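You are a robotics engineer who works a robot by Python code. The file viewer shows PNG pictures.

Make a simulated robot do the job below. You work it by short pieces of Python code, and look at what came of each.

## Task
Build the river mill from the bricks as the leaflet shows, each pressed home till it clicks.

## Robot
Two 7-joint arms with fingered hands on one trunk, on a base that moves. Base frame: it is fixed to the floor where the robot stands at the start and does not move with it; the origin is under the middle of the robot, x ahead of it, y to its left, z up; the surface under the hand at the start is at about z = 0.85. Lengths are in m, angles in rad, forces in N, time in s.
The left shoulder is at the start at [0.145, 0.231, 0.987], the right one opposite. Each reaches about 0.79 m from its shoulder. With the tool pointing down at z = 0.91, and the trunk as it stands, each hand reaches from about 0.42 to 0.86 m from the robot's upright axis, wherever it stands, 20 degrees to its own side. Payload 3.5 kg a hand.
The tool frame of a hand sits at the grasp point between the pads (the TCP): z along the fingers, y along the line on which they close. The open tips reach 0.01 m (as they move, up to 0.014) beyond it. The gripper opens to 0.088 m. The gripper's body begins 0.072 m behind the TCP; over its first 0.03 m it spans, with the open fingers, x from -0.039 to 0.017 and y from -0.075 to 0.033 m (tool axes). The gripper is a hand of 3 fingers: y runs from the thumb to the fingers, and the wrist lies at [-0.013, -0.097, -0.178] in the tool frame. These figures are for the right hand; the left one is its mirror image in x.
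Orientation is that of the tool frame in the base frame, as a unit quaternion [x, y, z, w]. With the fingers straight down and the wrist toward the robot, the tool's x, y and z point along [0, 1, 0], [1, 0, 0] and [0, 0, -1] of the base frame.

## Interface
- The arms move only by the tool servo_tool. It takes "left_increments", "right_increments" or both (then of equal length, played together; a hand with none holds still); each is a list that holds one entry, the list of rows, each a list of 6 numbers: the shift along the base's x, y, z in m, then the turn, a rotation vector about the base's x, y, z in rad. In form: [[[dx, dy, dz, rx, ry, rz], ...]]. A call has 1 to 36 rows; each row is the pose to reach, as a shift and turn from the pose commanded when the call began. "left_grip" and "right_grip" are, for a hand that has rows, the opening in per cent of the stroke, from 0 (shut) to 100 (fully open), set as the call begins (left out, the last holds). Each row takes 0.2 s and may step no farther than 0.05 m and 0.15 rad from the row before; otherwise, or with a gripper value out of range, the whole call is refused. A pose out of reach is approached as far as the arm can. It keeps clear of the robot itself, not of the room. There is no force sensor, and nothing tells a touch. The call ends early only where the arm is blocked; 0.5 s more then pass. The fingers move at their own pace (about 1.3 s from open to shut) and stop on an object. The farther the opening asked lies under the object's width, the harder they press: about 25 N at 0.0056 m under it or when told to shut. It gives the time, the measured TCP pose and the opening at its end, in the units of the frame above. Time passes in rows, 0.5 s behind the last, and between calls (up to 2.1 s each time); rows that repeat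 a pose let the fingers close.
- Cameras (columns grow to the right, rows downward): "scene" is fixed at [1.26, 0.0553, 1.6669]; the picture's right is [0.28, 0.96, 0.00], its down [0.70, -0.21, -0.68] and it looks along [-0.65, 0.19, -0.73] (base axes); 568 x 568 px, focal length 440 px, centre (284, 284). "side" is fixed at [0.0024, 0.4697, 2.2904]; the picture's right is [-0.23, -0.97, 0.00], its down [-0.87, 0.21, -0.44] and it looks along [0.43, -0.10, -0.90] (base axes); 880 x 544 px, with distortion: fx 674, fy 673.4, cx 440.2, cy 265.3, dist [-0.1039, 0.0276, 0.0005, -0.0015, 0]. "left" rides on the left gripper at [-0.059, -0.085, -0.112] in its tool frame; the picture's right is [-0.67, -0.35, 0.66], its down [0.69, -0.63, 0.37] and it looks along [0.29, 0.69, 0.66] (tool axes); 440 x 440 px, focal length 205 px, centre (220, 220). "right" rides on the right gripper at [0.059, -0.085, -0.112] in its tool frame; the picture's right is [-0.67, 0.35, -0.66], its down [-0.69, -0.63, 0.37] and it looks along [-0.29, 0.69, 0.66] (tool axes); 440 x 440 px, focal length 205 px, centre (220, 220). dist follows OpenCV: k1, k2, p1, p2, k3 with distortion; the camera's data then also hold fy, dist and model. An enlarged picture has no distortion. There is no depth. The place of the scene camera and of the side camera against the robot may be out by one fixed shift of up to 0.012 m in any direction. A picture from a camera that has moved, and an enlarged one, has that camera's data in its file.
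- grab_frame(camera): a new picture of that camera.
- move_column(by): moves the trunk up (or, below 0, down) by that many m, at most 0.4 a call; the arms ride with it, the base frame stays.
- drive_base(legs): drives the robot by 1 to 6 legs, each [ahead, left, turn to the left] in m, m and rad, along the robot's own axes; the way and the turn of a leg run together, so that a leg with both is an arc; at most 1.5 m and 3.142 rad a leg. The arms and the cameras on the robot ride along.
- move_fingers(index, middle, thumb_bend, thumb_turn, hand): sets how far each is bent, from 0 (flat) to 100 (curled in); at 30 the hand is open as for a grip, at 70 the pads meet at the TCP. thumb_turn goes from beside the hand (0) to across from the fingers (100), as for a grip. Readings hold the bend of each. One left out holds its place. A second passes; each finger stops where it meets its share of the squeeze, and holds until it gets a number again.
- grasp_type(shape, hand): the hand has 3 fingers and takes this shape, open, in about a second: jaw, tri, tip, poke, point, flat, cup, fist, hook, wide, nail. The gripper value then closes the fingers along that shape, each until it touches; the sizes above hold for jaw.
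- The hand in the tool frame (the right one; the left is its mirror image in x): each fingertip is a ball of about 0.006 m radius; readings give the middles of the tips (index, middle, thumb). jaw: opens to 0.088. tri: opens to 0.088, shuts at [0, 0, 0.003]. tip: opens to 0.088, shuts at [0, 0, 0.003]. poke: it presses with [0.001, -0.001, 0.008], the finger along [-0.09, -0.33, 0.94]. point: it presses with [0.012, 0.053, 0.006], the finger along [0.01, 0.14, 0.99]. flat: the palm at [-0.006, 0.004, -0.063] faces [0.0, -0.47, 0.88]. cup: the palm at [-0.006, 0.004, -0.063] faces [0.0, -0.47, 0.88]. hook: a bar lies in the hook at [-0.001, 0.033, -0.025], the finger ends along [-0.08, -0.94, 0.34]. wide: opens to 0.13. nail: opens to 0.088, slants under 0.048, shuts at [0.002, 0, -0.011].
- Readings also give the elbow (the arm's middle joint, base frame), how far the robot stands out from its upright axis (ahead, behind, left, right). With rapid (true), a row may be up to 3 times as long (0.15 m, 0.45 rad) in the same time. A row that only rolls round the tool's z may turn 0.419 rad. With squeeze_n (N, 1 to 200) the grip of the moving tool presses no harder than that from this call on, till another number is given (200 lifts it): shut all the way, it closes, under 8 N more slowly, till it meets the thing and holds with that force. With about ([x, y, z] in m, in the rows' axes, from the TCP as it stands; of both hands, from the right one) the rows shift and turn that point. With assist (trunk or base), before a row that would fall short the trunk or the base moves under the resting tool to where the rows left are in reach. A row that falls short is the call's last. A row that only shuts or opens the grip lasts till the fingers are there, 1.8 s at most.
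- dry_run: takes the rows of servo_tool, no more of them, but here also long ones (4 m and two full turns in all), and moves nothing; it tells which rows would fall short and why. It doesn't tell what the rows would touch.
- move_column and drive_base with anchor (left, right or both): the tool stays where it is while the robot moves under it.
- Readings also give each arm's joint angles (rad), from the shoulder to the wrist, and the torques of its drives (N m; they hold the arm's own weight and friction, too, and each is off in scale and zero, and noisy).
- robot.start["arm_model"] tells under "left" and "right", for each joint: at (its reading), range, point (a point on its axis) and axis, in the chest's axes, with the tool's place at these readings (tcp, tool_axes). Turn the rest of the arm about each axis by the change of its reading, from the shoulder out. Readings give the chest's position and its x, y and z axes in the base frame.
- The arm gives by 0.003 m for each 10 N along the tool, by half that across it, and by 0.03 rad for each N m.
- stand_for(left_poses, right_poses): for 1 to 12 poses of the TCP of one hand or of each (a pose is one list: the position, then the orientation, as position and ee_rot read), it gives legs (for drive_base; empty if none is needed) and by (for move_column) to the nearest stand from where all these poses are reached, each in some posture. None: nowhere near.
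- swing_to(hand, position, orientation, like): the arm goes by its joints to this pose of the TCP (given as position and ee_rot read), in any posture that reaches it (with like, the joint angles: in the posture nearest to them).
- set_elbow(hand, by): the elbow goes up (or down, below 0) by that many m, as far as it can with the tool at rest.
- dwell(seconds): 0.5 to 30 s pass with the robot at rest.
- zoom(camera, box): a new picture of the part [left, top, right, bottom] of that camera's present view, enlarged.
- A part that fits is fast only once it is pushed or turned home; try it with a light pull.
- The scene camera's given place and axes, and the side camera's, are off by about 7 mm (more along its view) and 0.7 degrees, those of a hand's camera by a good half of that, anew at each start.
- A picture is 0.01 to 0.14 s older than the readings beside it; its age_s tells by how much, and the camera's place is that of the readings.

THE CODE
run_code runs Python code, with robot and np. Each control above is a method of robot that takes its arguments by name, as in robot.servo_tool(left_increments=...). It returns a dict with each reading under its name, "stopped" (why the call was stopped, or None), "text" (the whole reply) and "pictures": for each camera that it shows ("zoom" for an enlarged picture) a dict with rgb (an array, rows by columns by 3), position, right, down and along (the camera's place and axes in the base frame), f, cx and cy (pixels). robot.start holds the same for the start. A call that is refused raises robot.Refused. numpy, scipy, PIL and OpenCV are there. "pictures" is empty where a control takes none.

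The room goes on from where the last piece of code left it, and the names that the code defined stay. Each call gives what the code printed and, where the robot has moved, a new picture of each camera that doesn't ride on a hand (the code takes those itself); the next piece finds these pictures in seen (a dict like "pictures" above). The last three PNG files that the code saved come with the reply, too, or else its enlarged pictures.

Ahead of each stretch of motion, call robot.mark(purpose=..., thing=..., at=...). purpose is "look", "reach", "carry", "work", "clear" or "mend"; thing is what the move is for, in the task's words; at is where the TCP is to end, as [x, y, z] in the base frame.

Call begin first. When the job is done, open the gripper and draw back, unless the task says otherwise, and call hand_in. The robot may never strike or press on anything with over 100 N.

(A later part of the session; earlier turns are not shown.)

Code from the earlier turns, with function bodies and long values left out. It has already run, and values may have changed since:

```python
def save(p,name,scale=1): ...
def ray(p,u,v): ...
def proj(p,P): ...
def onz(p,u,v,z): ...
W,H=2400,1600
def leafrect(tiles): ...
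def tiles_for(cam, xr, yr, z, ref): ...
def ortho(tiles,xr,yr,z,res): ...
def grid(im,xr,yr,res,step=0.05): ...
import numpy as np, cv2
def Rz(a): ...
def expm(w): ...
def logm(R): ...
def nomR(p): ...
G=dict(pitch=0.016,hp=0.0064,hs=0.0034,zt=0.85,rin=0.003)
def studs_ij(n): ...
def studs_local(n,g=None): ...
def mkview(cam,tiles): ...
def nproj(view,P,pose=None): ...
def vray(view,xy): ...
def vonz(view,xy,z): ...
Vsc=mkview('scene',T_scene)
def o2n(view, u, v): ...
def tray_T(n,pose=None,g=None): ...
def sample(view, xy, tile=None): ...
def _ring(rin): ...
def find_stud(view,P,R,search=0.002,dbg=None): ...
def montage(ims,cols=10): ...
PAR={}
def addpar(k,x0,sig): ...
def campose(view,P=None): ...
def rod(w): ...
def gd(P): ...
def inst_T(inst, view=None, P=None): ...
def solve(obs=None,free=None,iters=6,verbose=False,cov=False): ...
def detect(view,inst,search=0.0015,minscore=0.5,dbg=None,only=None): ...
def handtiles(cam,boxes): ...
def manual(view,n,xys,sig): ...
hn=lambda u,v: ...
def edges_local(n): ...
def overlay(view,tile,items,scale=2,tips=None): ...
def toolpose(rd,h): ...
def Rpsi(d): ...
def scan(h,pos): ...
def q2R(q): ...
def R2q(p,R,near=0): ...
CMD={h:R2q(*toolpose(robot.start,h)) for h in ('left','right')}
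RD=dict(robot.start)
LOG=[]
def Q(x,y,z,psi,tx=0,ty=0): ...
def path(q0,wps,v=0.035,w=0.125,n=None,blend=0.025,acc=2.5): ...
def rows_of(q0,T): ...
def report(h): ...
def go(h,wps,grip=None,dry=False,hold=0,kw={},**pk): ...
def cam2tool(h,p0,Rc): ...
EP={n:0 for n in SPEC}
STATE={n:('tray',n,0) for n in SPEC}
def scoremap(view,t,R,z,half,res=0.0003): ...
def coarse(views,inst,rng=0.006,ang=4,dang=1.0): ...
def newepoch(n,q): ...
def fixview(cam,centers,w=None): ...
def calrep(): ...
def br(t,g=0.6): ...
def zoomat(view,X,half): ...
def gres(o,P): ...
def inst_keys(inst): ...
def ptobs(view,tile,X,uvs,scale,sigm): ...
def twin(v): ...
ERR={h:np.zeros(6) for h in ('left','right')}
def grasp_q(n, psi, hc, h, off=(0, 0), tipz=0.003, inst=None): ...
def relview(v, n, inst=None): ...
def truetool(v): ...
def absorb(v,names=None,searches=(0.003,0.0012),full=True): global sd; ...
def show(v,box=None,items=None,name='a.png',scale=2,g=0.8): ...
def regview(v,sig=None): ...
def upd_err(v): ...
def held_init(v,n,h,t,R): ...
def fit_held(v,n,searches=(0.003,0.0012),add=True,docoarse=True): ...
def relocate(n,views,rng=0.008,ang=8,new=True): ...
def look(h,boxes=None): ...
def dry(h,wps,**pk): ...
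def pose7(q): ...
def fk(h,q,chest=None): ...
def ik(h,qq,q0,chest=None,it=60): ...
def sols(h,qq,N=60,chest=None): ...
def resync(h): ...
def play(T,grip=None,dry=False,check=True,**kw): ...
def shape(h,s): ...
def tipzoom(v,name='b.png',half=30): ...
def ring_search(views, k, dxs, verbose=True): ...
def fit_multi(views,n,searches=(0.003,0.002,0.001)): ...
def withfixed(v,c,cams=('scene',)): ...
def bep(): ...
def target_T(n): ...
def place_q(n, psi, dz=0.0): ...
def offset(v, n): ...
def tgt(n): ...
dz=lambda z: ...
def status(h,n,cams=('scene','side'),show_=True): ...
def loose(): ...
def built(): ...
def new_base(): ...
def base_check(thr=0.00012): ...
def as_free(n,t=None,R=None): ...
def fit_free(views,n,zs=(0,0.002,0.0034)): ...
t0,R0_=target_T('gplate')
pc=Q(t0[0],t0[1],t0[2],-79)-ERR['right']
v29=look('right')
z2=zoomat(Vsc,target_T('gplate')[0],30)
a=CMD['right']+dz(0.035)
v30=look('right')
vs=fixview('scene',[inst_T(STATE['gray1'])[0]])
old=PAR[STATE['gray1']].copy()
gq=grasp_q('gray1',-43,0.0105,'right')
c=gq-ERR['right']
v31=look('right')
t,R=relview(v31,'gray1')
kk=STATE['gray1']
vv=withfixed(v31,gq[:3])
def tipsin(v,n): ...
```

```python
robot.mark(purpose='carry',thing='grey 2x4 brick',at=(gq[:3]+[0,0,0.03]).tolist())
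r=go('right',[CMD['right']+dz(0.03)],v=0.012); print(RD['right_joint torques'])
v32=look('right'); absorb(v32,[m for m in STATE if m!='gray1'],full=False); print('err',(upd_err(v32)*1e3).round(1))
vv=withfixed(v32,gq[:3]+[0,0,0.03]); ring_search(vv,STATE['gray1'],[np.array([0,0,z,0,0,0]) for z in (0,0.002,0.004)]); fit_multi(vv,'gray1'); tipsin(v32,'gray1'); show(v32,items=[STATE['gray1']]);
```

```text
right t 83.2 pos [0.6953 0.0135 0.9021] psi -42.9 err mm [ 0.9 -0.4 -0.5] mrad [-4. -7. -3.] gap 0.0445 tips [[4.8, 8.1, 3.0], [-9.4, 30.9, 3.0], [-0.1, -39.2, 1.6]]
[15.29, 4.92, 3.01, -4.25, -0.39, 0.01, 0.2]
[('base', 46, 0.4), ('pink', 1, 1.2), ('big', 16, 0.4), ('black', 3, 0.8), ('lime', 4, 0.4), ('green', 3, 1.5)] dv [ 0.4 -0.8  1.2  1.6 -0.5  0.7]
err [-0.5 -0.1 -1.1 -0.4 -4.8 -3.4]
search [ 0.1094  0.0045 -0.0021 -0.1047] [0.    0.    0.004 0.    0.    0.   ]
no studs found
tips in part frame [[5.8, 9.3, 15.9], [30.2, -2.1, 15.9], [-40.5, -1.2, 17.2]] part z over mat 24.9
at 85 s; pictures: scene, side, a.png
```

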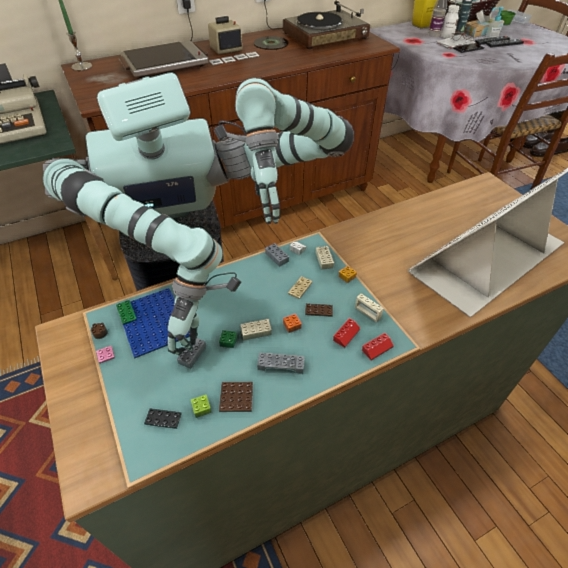

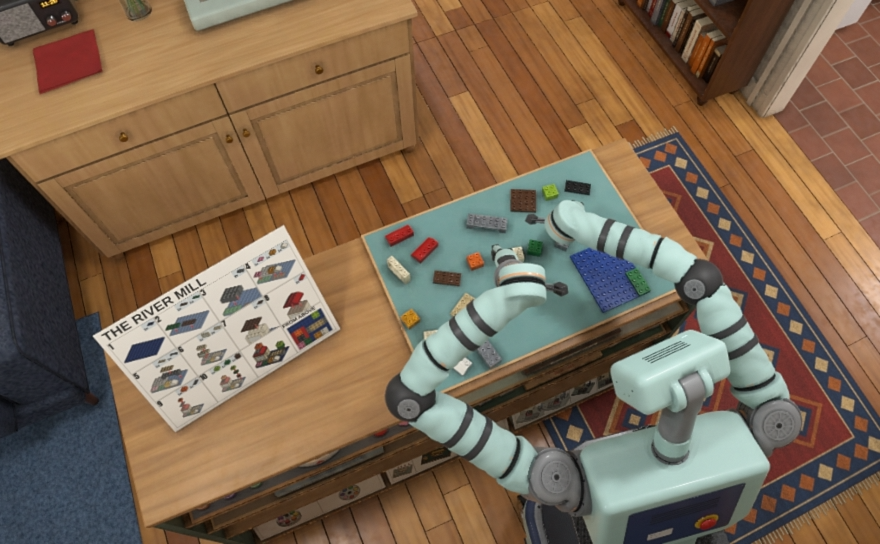

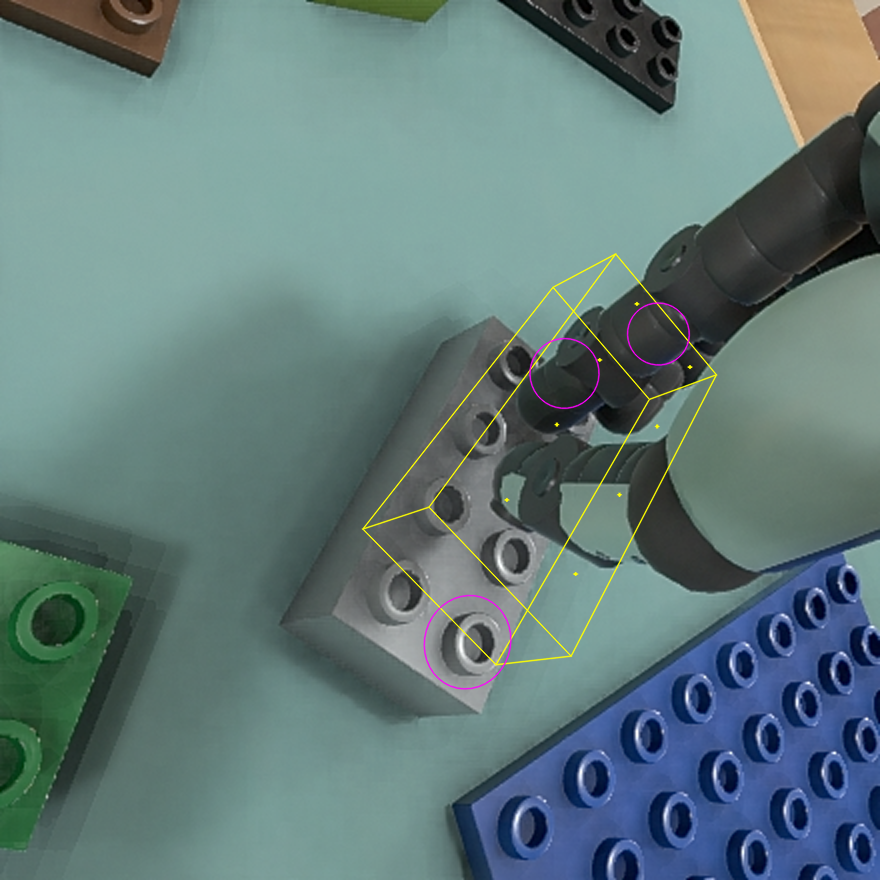

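```python
held_at=inst_T(('hand','gray1',EP['gray1']),v31)
STATE['gray1']=kk; old=PAR[kk].copy(); vs=fixview('scene',[inst_T(kk)[0]]); vi=fixview('side',[inst_T(kk)[0]]); relocate('gray1',[v32,vs,vi],0.012,12)
t,R=inst_T(kk); print('moved in own axes mm',(R.T@np.r_[PAR[STATE['gray1']][:2]-old[:2],0]*1e3).round(1),'deg',np.degrees(PAR[STATE['gray1']][2]-old[2]).round(1))
print(robot.start['text'][:50]); 
for l in LOG[-3:]: print(l[0]['t'],l[0]['right_bend'],l[0]['right_finger_gap'])
tipzoom(v32)
```

```text
gray1 coarse [ 9.36e-01 -6.00e-03 -9.00e-04  5.24e-02] [('right', 6, np.float64(0.4)), ('scene', 4, np.float64(0.2))] [ 0.6866  0.0159 -0.7012]
moved in own axes mm [-6.1 -1.   0. ] deg 3.0
t: 0.0
left_position: [0.5185, 0.2281, 1.0859]
lef
80.0 [36.0, 37.0, 35.0, 98.0] 0.0757
81.5 [48.0, 48.0, 42.0, 99.0] 0.0559
83.2 [69.0, 47.0, 43.0, 99.0] 0.0445
at 85 s; pictures: b.png
```

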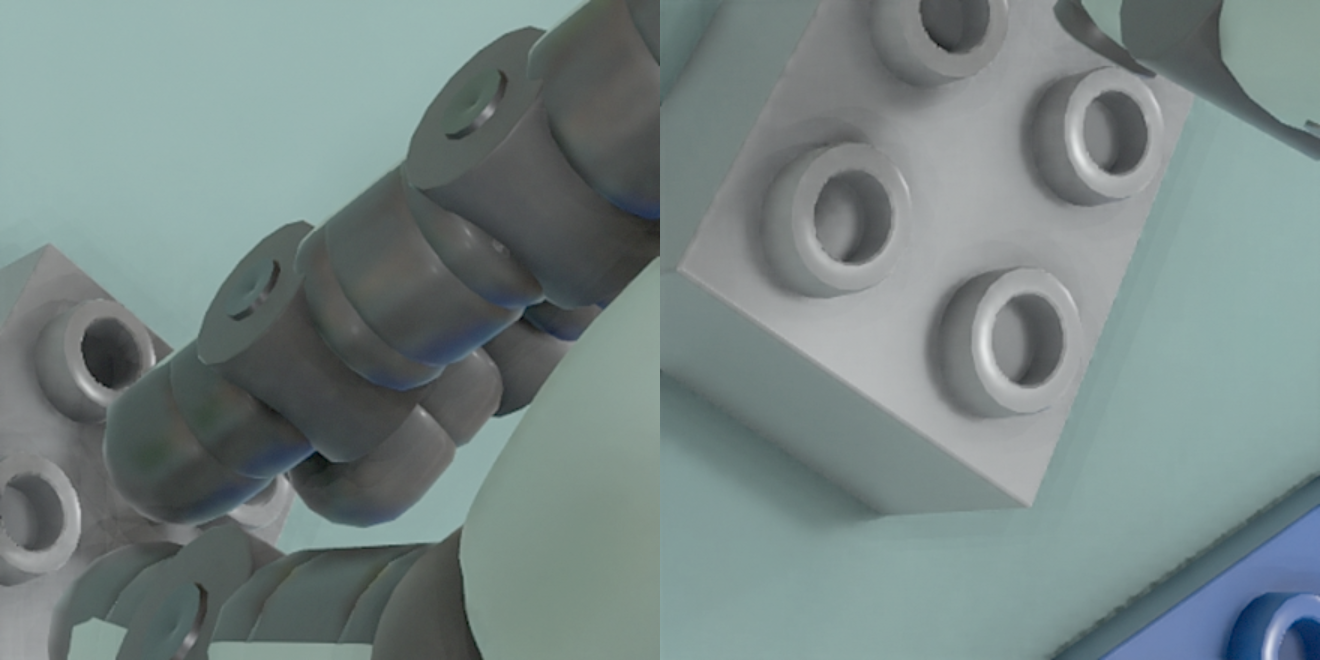

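```python
ERR['right']=np.array([-1.3,-0.5,-1.3,-0.7,-5,-4])*1e-3
gq=grasp_q('gray1',-43,0.0068,'right'); c=gq-ERR['right']
robot.mark(purpose='mend',thing='grey 2x4 brick',at=gq[:3].tolist())
T=path(CMD['right'],[c+dz(0.030)],n=5); T=np.vstack([T,path(T[-1],[c],v=0.012,acc=2)])
r=play({'right':T},{'right':82})
r=go('right',[c],grip=58,n=1,kw=dict(squeeze_n=3)); print(RD['right_joint torques'])
v33=look('right'); absorb(v33,[m for m in STATE if m!='gray1'],full=False); print('err',((R2q(*truetool(v33),near=CMD['right'][5])-CMD['right'])*1e3).round(1))
t,R=relview(v33,'gray1'); kk=STATE['gray1']; held_init(v33,'gray1','right',t,R); vv=withfixed(v33,gq[:3]); ring_search(vv,STATE['gray1'],[np.zeros(6)]); fit_multi(vv,'gray1'); tipsin(v33,'gray1')
robot.mark(purpose='carry',thing='grey 2x4 brick',at=(gq[:3]+[0,0,0.006]).tolist())
r=go('right',[CMD['right']+dz(0.007)],n=2); print(RD['right_joint torques'])
v34=look('right'); absorb(v34,[m for m in STATE if m!='gray1'],full=False); print('err',((R2q(*truetool(v34),near=CMD['right'][5])-CMD['right'])*1e3).round(1))
vv=withfixed(v34,gq[:3]); ring_search(vv,STATE['gray1'],[np.array([0,0,z,0,0,0]) for z in (0,0.002,0.004,0.006)]); fit_multi(vv,'gray1'); tipsin(v34,'gray1'); tipzoom(v34)
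```

```text
right t 87.3 pos [0.6895 0.0183 0.8684] psi -40.4 err mm [ 0.9  1.1 -0.5] mrad [-5. -0. -7.] gap 0.0711 tips [[4.2, 42.1, 3.6], [-8.9, 41.3, 3.1], [-0.1, -42.8, 2.2]]
right t 88.5 pos [0.6882 0.0164 0.8697] psi -40.4 err mm [-0.4 -0.8  0.8] mrad [-7. -1. -7.] gap 0.0571 tips [[4.8, 33.9, 3.6], [-8.8, 33.7, 3.5], [-0.3, -35.9, 2.0]]
[14.0, 3.79, 3.4, -3.64, -0.06, 0.14, 0.13]
[('base', 28, 0.4), ('big', 16, 0.5), ('black', 4, 0.6), ('lime', 4, 0.8), ('green', 2, 1.8)] dv [ 0.7  0.4 -0.4  0.7 -0.5 -1.2]
err [-0.8  0.5  0.2 -2.3 -1.1 -7.8]
search [ 1.0011 -0.0012  0.      0.    ] [0. 0. 0. 0. 0. 0.]
gray1 in hand [('right', 6, 0.5), ('scene', 5, 0.5)] t [-2.1  -0.92 11.4 ] rot deg [ 0.08 -0.01  0.28] sd [0.11 0.05 0.04] [0.13 0.28 0.08]
tips in part frame [[34.8, 7.0, 7.8], [34.6, -6.6, 7.9], [-35.0, 1.8, 9.4]] part z over mat -0.1
right t 89.5 pos [0.6883 0.0167 0.8766] psi -40.4 err mm [-0.3 -0.5  0.7] mrad [-7. -1. -7.] gap 0.0561 tips [[5.5, 32.8, 2.6], [-9.4, 33.3, 4.3], [-0.4, -35.5, 3.1]]
[14.25, 4.31, 3.48, -4.29, -0.18, 0.1, 0.13]
[('base', 34, 0.4), ('big', 16, 0.3), ('black', 5, 0.9), ('lime', 4, 0.4), ('green', 1, 1.4)] dv [-0.3 -0.1 -0.3 -0.3 -2.6 -1.1]
err [-1.3  0.7  0.1 -2.3 -1.1 -8. ]
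search [8.538e-01 6.000e-04 3.000e-04 0.000e+00] [0.    0.    0.006 0.    0.    0.   ]
gray1 in hand [('right', 7, 0.7), ('scene', 5, 0.6)] t [-2.21 -0.58 17.92] rot deg [ 0.72 -0.08  1.23] sd [0.11 0.06 0.04] [0.13 0.26 0.08]
tips in part frame [[33.1, 8.3, 15.6], [33.9, -6.6, 14.0], [-35.1, 1.2, 14.4]] part z over mat 0.3
at 89 s; pictures: scene, side, b.png
```

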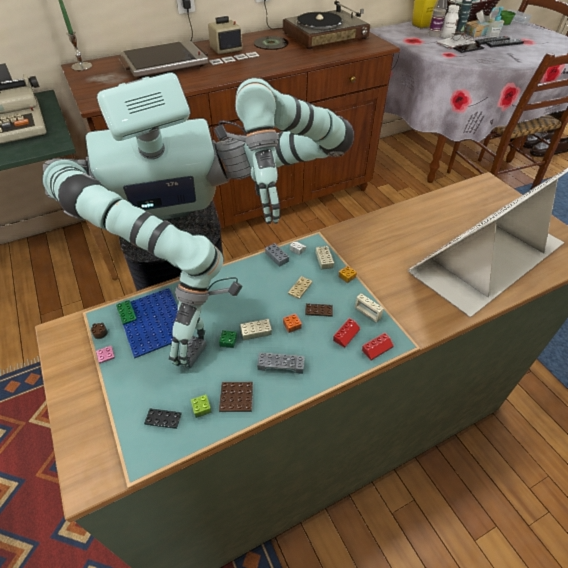

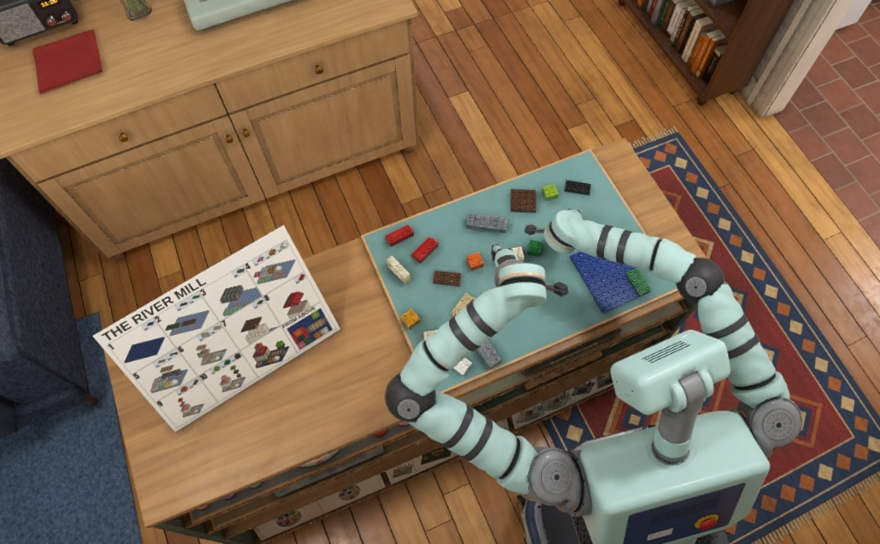

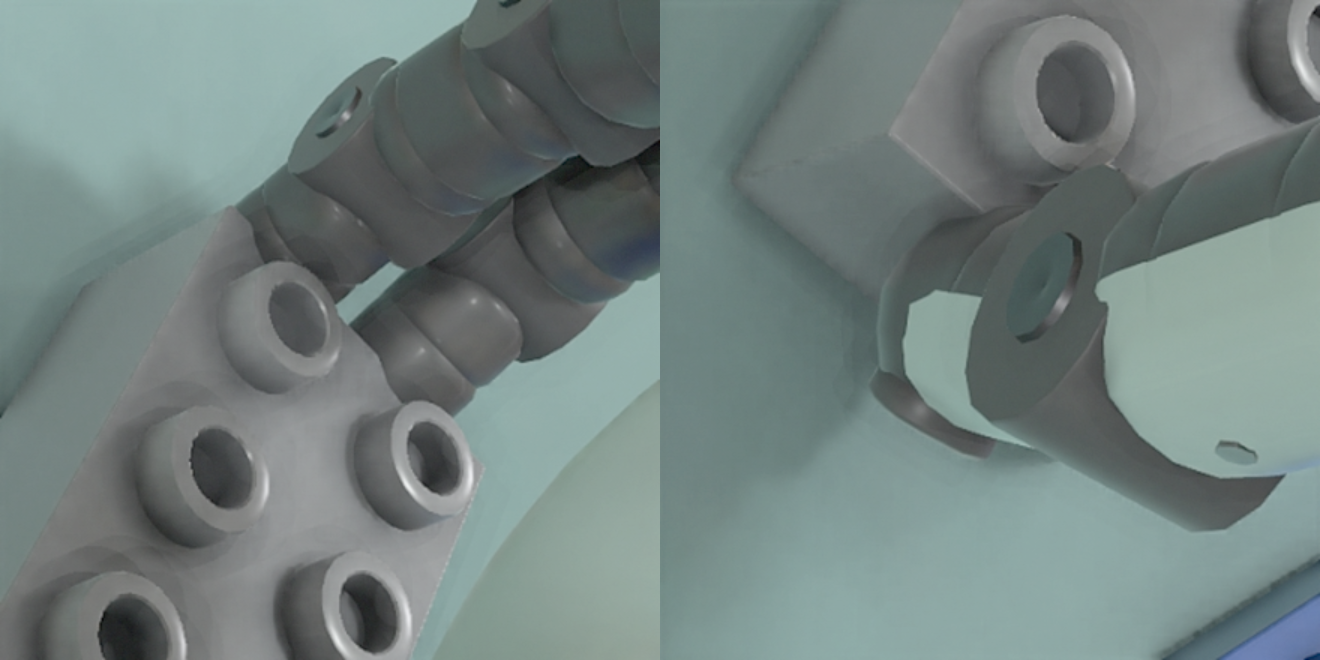

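```python
def jac(rd,h):
    p,R,pts,axs=fk(h,rd[h+'_joint angles'],(np.array(rd['chest position']),np.array(rd['chest axes']).T)); return np.cross(axs,p-pts),axs,R
for i,l in enumerate(LOG): print(i,l[0]['t'],l[0]['right_shape'],l[0]['right_finger_gap'],l[0]['right_joint torques'])
for a,b in ((len(LOG)-3,len(LOG)-2),(len(LOG)-3,len(LOG)-1),(len(LOG)-6,len(LOG)-5)):
    J,axs,R=jac(LOG[b][0],'right'); dt=np.array(LOG[b][0]['right_joint torques'])-LOG[a][0]['right_joint torques']; w=np.array([1/.6,1/.6,1/.4,1/.3,1/.08,1/.05,1/.03])
    F=np.linalg.lstsq(-J*w[:,None],dt*w,rcond=None)[0]; print('dtau',dt.round(2),'force on hand, tool axes',(R.T@F).round(1),'fit',(-J@F).round(2))
```

```text
0 3.7 jaw 0.0799 [15.06, 2.36, 5.68, -2.45, -0.31, -0.02, 0.12]
1 5.3 jaw 0.0695 [14.88, 2.54, 5.92, -2.23, -0.34, -0.03, 0.14]
2 5.9 jaw 0.0695 [14.85, 3.09, 6.04, -1.95, -0.38, -0.04, 0.17]
3 7.0 jaw 0.0467 [12.99, 1.05, 5.0, -0.79, 0.56, 0.27, 0.13]
4 9.1 jaw 0.0704 [13.36, 2.28, 4.97, -1.95, -0.08, 0.12, 0.17]
5 10.2 jaw 0.0474 [10.73, 0.1, 4.07, -0.58, 0.73, 0.39, 0.09]
6 11.9 jaw 0.0108 [14.13, 2.39, 5.39, -2.44, -0.39, -0.08, 0.14]
7 15.0 jaw 0.072 [13.92, 1.92, 5.3, -1.91, -0.1, 0.09, 0.15]
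8 16.1 jaw 0.051 [11.02, 0.99, 3.77, -1.13, 0.32, 0.33, 0.11]
9 17.7 jaw 0.073 [14.21, 1.92, 5.38, -2.1, -0.15, 0.06, 0.15]
10 18.6 jaw 0.0626 [14.19, 2.18, 5.57, -2.11, -0.23, 0.03, 0.15]
11 19.7 jaw 0.056 [11.39, 1.25, 3.85, -1.29, 0.25, 0.29, 0.09]
12 20.6 jaw 0.0571 [9.33, 0.5, 2.88, -0.81, 0.63, 0.5, 0.07]
13 21.9 jaw 0.057 [15.62, 2.51, 6.18, -2.0, -0.31, -0.11, 0.15]
14 23.7 jaw 0.0695 [13.63, 1.74, 5.32, -1.76, 0.01, 0.18, 0.14]
15 24.6 jaw 0.0626 [13.47, 1.83, 5.14, -1.71, -0.1, 0.12, 0.11]
16 25.8 jaw 0.0592 [15.14, 3.03, 6.1, -1.81, -0.35, -0.05, 0.15]
17 26.9 jaw 0.0684 [14.31, 1.97, 5.5, -2.02, -0.22, 0.07, 0.18]
18 29.8 jaw 0.0615 [12.22, 1.8, 4.53, -2.27, -0.1, 0.26, 0.15]
19 30.8 jaw 0.0614 [15.15, 1.44, 5.67, -2.75, -0.16, -0.16, 0.2]
20 32.3 jaw 0.0614 [14.86, 2.18, 5.66, -2.9, -0.09, -0.11, 0.15]
21 34.2 tip 0.0701 [14.52, 1.44, 5.8, -3.2, -0.11, -0.09, 0.14]
22 36.3 tip 0.0274 [11.05, 0.71, 3.43, -1.97, 0.03, 0.36, 0.11]
23 38.8 tip 0.0284 [11.89, 1.61, 3.05, -2.68, 0.04, 0.36, 0.12]
24 41.0 tip 0.047 [14.16, 1.74, 5.69, -3.38, -0.13, -0.09, 0.17]
25 44.1 nail 0.0414 [14.33, 1.21, 5.66, -3.28, -0.14, -0.07, 0.17]
26 45.7 nail 0.0413 [13.4, 2.0, 4.97, -2.82, -0.21, 0.05, 0.16]
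27 46.9 nail 0.0266 [12.43, 0.04, 4.66, -1.94, 0.09, 0.01, 0.17]
28 48.2 nail 0.0019 [14.82, 1.68, 5.56, -2.98, -0.23, -0.09, 0.19]
29 50.3 nail 0.0414 [13.74, 0.93, 5.62, -2.62, -0.02, -0.12, 0.18]
30 51.5 nail 0.0212 [10.89, -0.19, 3.96, -1.53, 0.12, 0.23, 0.11]
31 52.8 nail 0.0001 [13.88, 1.32, 5.8, -2.99, -0.19, -0.13, 0.17]
32 57.4 nail 0.0001 [12.49, 2.18, 4.34, -3.41, -0.18, 0.34, 0.19]
33 58.5 nail 0.0001 [11.89, 2.16, 4.48, -3.21, -0.21, 0.21, 0.16]
34 59.7 nail 0.0001 [9.25, -1.1, 4.72, -1.86, 0.46, -0.19, 0.07]
35 60.8 nail 0.0449 [11.85, 1.29, 4.22, -3.59, -0.22, 0.27, 0.13]
36 61.9 nail 0.0443 [11.73, 2.27, 4.39, -3.48, -0.3, 0.19, 0.17]
37 65.4 nail 0.0081 [5.76, 0.0, 1.84, -1.63, 0.28, -0.7, 0.07]
38 68.0 nail 0.0053 [14.75, 5.0, 3.17, -4.34, -0.43, -0.03, 0.18]
39 80.0 jaw 0.0757 [15.18, 4.82, 3.24, -4.39, -0.33, 0.05, 0.16]
40 81.5 jaw 0.0559 [13.99, 3.11, 3.73, -3.39, 0.21, 0.22, 0.11]
41 83.2 jaw 0.0445 [15.29, 4.92, 3.01, -4.25, -0.39, 0.01, 0.2]
42 87.3 jaw 0.0711 [14.64, 4.18, 3.28, -4.48, -0.35, 0.03, 0.15]
43 88.5 jaw 0.0571 [14.0, 3.79, 3.4, -3.64, -0.06, 0.14, 0.13]
44 89.5 jaw 0.0561 [14.25, 4.31, 3.48, -4.29, -0.18, 0.1, 0.13]
dtau [-0.64 -0.39  0.12  0.84  0.29  0.11 -0.02] force on hand, tool axes [ 0.2  0.9 -1.5] fit [-0.8  -0.69  0.1   0.59  0.3   0.11 -0.03]
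dtau [-0.39  0.13  0.2   0.19  0.17  0.07 -0.02] force on hand, tool axes [ 0.3  0.6 -0.4] fit [-0.24 -0.31  0.1   0.27  0.15  0.07 -0.02]
dtau [-1.19 -1.71  0.49  1.    0.54  0.17 -0.05] force on hand, tool axes [ 0.2  2.1 -2.2] fit [-1.12 -1.37  0.43  1.01  0.56  0.17 -0.04]
at 89 s; pictures: none, as the robot has not moved
```

```python
robot.mark(purpose='mend',thing='grey 2x4 brick',at=gq[:3].tolist())
c=CMD['right']+dz(-0.007)
r=play({'right':np.array([c+dz(0.003),c,c,c,c])},{'right':0},squeeze_n=15); print(RD['right_joint torques'])
v35=look('right'); absorb(v35,[m for m in STATE if m!='gray1'],full=False); print('err',((R2q(*truetool(v35),near=CMD['right'][5])-CMD['right'])*1e3).round(1))
k=STATE['gray1']; PAR[k][2]=0.012
vv=withfixed(v35,gq[:3]); ring_search(vv,STATE['gray1'],[np.array([0,0,z,0,0,0]) for z in (-0.002,0,0.002)]); fit_multi(vv,'gray1'); tipsin(v35,'gray1')
robot.mark(purpose='carry',thing='grey 2x4 brick',at=(gq[:3]+[0,0,0.008]).tolist())
r=go('right',[CMD['right']+dz(0.009)],n=2); print(RD['right_joint torques'])
v36=look('right'); absorb(v36,[m for m in STATE if m!='gray1'],full=False); print('err',((R2q(*truetool(v36),near=CMD['right'][5])-CMD['right'])*1e3).round(1))
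vv=withfixed(v36,gq[:3]); ring_search(vv,STATE['gray1'],[np.array([0,0,z,0,0,0]) for z in (0,0.002,0.004,0.006,0.008)]); fit_multi(vv,'gray1'); tipsin(v36,'gray1'); tipzoom(v36)
```

```text
right t 90.5 pos [0.6898 0.0161 0.8708] psi -40.4 err mm [ 1.2 -1.1  1.9] mrad [-7. -1. -7.] gap 0.051 tips [[4.6, 32.2, 3.3], [-8.6, 32.4, 3.8], [0.7, -33.1, 2.1]]
[12.74, 2.51, 3.54, -2.92, 0.32, 0.19, 0.12]
[('base', 28, 0.3), ('big', 16, 0.3), ('black', 4, 0.9), ('lime', 4, 0.6), ('green', 2, 1.8)] dv [-1.1 -0.2  0.5  0.  -1.7  1. ]
err [-0.5  0.   0.9 -2.7 -1.8 -7.8]
search [9.351e-01 3.000e-04 0.000e+00 0.000e+00] [0 0 0 0 0 0]
gray1 in hand [('right', 6, 1.0), ('scene', 4, 0.7)] t [-2.34  0.05 12.03] rot deg [ 0.1  -0.05  1.24] sd [0.12 0.06 0.05] [0.14 0.3  0.09]
tips in part frame [[32.0, 7.5, 8.7], [32.5, -5.7, 8.2], [-33.2, 2.5, 9.9]] part z over mat -0.1
right t 91.4 pos [0.6887 0.0188 0.8783] psi -40.4 err mm [0.1 1.6 0.4] mrad [-5. -0. -7.] gap 0.0504 tips [[5.4, 31.6, 4.6], [-8.6, 32.4, 3.8], [0.8, -31.9, 3.8]]
[14.5, 4.19, 3.14, -4.56, -0.3, 0.11, 0.14]
[('base', 34, 0.3), ('big', 16, 0.3), ('black', 4, 0.9), ('lime', 4, 0.6), ('green', 2, 1.9)] dv [ 0.2  1.1  1.9  0.1 -0.2 -1.5]
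err [-1.1  1.2 -0.8 -1.2 -0.3 -7.9]
search [ 8.4e-01 -3.0e-04  3.0e-04  0.0e+00] [0 0 0 0 0 0]
gray1 in hand [('right', 6, 0.6), ('scene', 5, 0.9)] t [-2.41 -0.37 12.49] rot deg [ 0.47 -0.17  1.39] sd [0.12 0.06 0.04] [0.14 0.28 0.08]
tips in part frame [[31.8, 8.5, 8.1], [32.8, -5.5, 8.9], [-31.6, 2.6, 8.5]] part z over mat 6.8
at 91 s; pictures: scene, side, b.png
```

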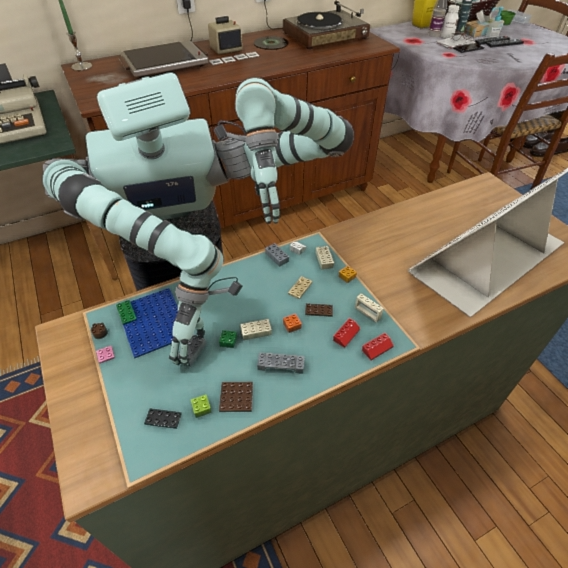

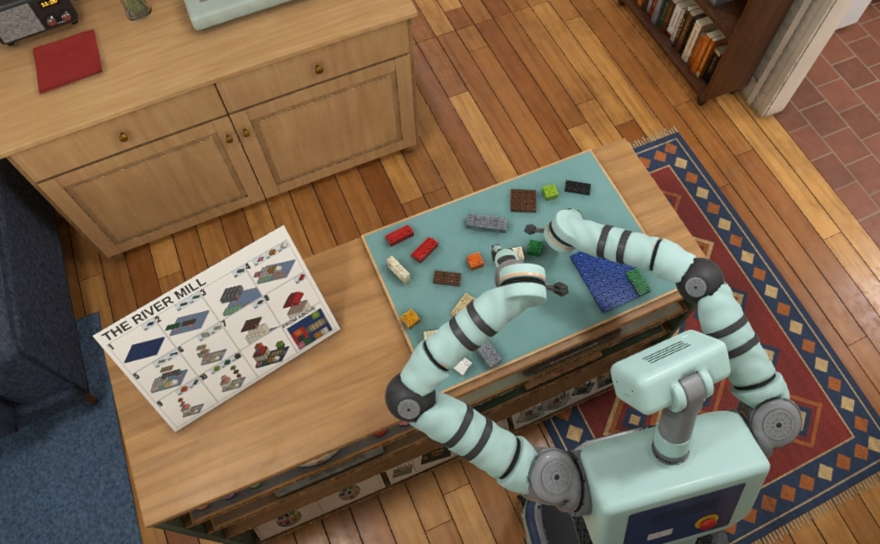

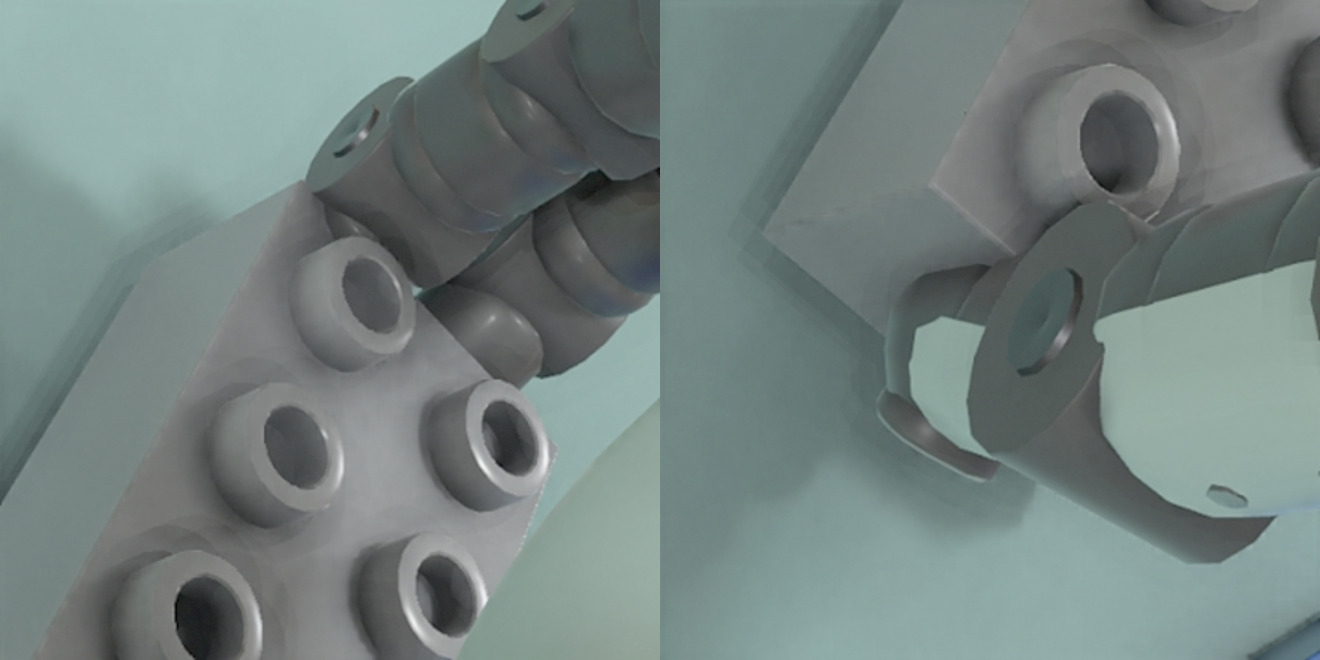

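```python
a=robot.grab_frame(camera='scene')['pictures']['scene']; b=robot.grab_frame(camera='side')['pictures']['side']
save(a['rgb'],'a.png',1.8); save(b['rgb'],'b.png',1.3)
print(robot.start.keys())
print(robot.start['text'][:3000] if 'text' in robot.start else '')
```

```text
dict_keys(['stopped', 'text', 't', 'left_position', 'left_ee_rot', 'left_finger_gap', 'left_shape', 'left_bend', 'left_fingertips', 'left_joint angles', 'left_joint torques', 'left_elbow', 'right_position', 'right_ee_rot', 'right_finger_gap', 'right_shape', 'right_bend', 'right_fingertips', 'right_joint angles', 'right_joint torques', 'right_elbow', 'trunk travel left (down, up)', 'robot x, y, heading', 'stands out', 'chest position', 'chest axes', 'pictures', 'arm_model'])
t: 0.0
left_position: [0.5185, 0.2281, 1.0859]
left_ee_rot: [0.706, 0.708, 0.002, 0.0]
left_finger_gap: 0.0875
left_shape: jaw
left_bend: [30.0, 30.0, 30.0, 97.0]
left_fingertips: [[-0.0047, 0.0484, 0.0017], [0.0093, 0.05, 0.0035], [0.0005, -0.0497, 0.0013]]
left_joint angles: [2.218, 1.4, -0.925, 1.897, 2.416, -2.267, 1.826]
left_joint torques: [8.07, 0.88, 6.12, -2.05, -0.44, -0.03, 0.11]
left_elbow: [0.3186, 0.4465, 1.113]
right_position: [0.4877, -0.1469, 1.1846]
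right_ee_rot: [0.707, 0.707, -0.001, -0.001]
right_finger_gap: 0.0874
right_shape: jaw
right_bend: [30.0, 30.0, 30.0, 97.0]
right_fingertips: [[0.0052, 0.049, 0.0016], [-0.0091, 0.0498, 0.0029], [0.0, -0.0499, 0.0016]]
right_joint angles: [2.803, 1.265, -1.408, 1.637, -2.094, 2.206, -2.923]
right_joint torques: [8.0, -2.79, 4.17, -3.69, -0.28, -0.12, 0.17]
right_elbow: [0.2862, -0.3945, 1.2017]
trunk travel left (down, up): [-0.075, 0.38]
robot x, y, heading: [0.0014, 0.0013, -0.001]
stands out: [0.582, 0.244, 0.531, 0.444]
chest position: [0.0852, 0.0133, 0.9809]
chest axes: [[0.9281, -0.005, -0.3722], [0.0, 0.9999, -0.0133], [0.3722, 0.0123, 0.9281]]
at 91 s; pictures: a.png, b.png
```

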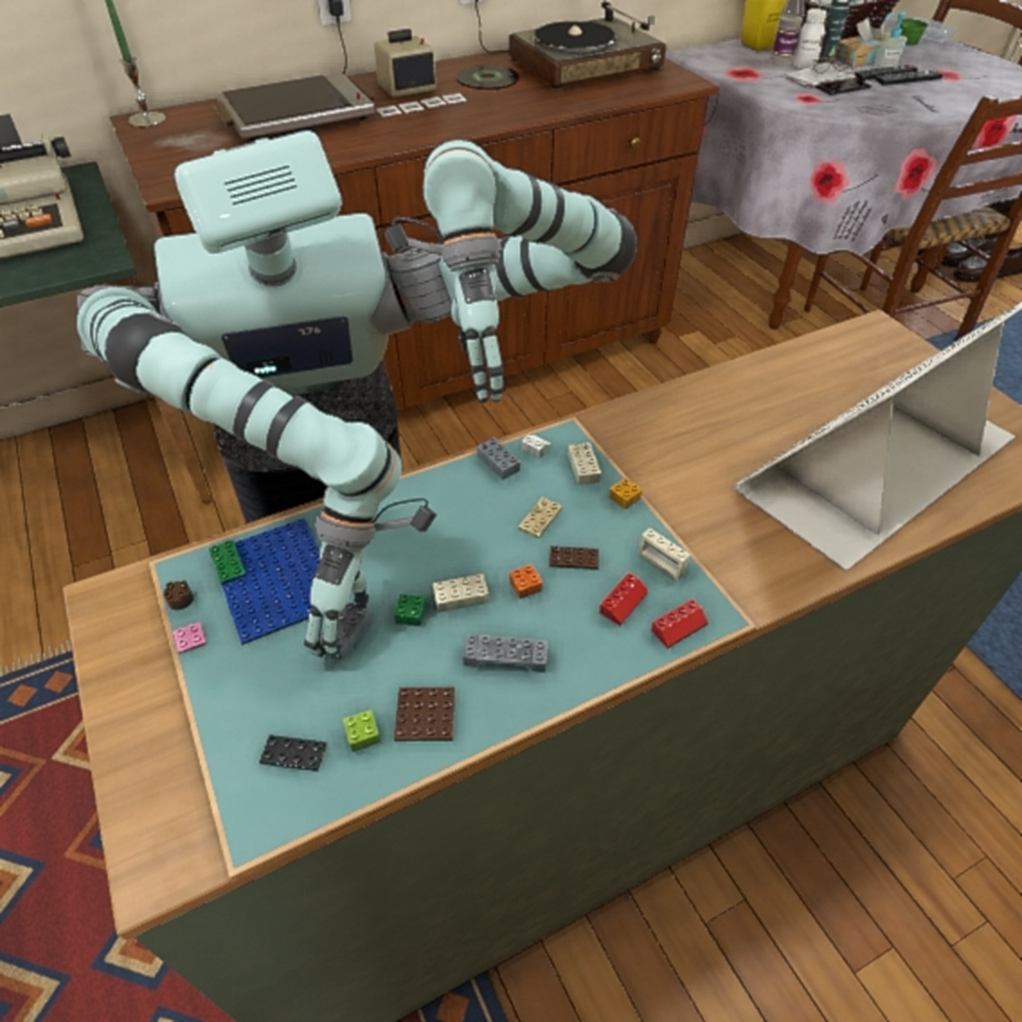

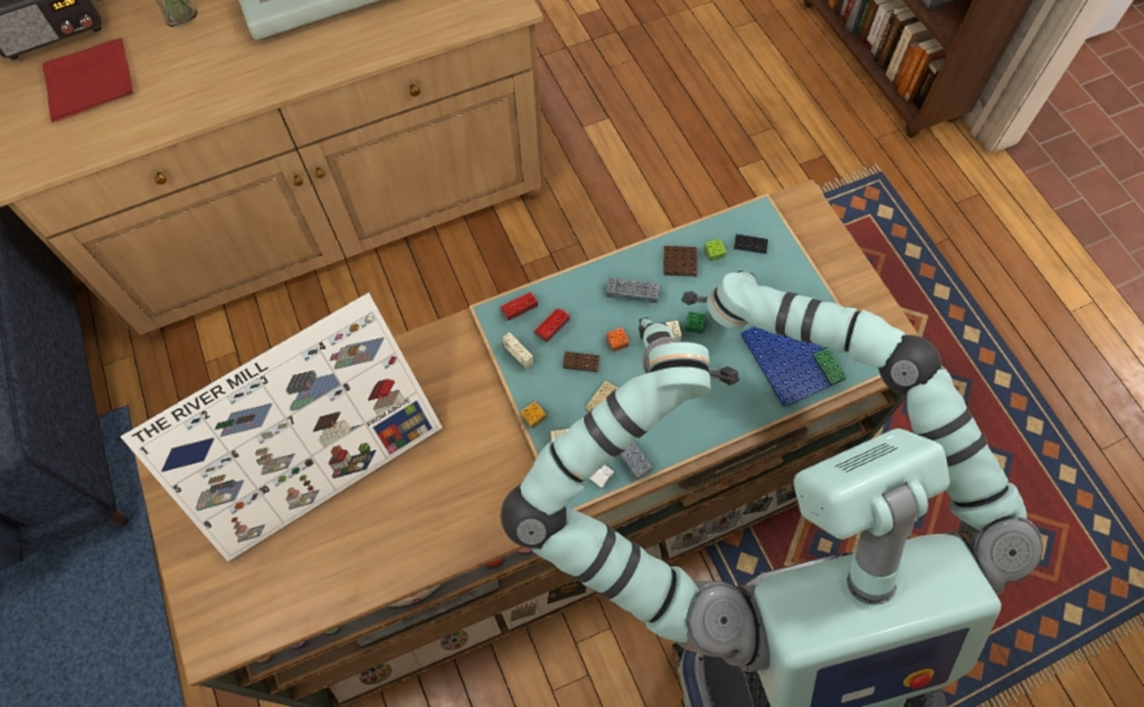

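```python
print(W,H)
tl=[]
for u in range(85,340,110):
    for v in range(215,430,65):
        tl.append(robot.zoom(camera='side',box=[u,v,u+147,v+91])['pictures']['zoom'])
L,wt=leafrect(tl); print(L.shape)
LEAF=L.astype(np.uint8)
save(LEAF[:H//2+60],'a.png',1); save(LEAF[H//2-60:],'b.png',1)
```

```text
2400 1600
(1600, 2400, 3)
at 91 s; pictures: none, as the robot has not moved
```

```python
save(LEAF[:H//2+60],'l1.png',0.8); save(LEAF[H//2-60:],'l2.png',0.8)
```

```text
at 91 s; pictures: l1.png, l2.png
```

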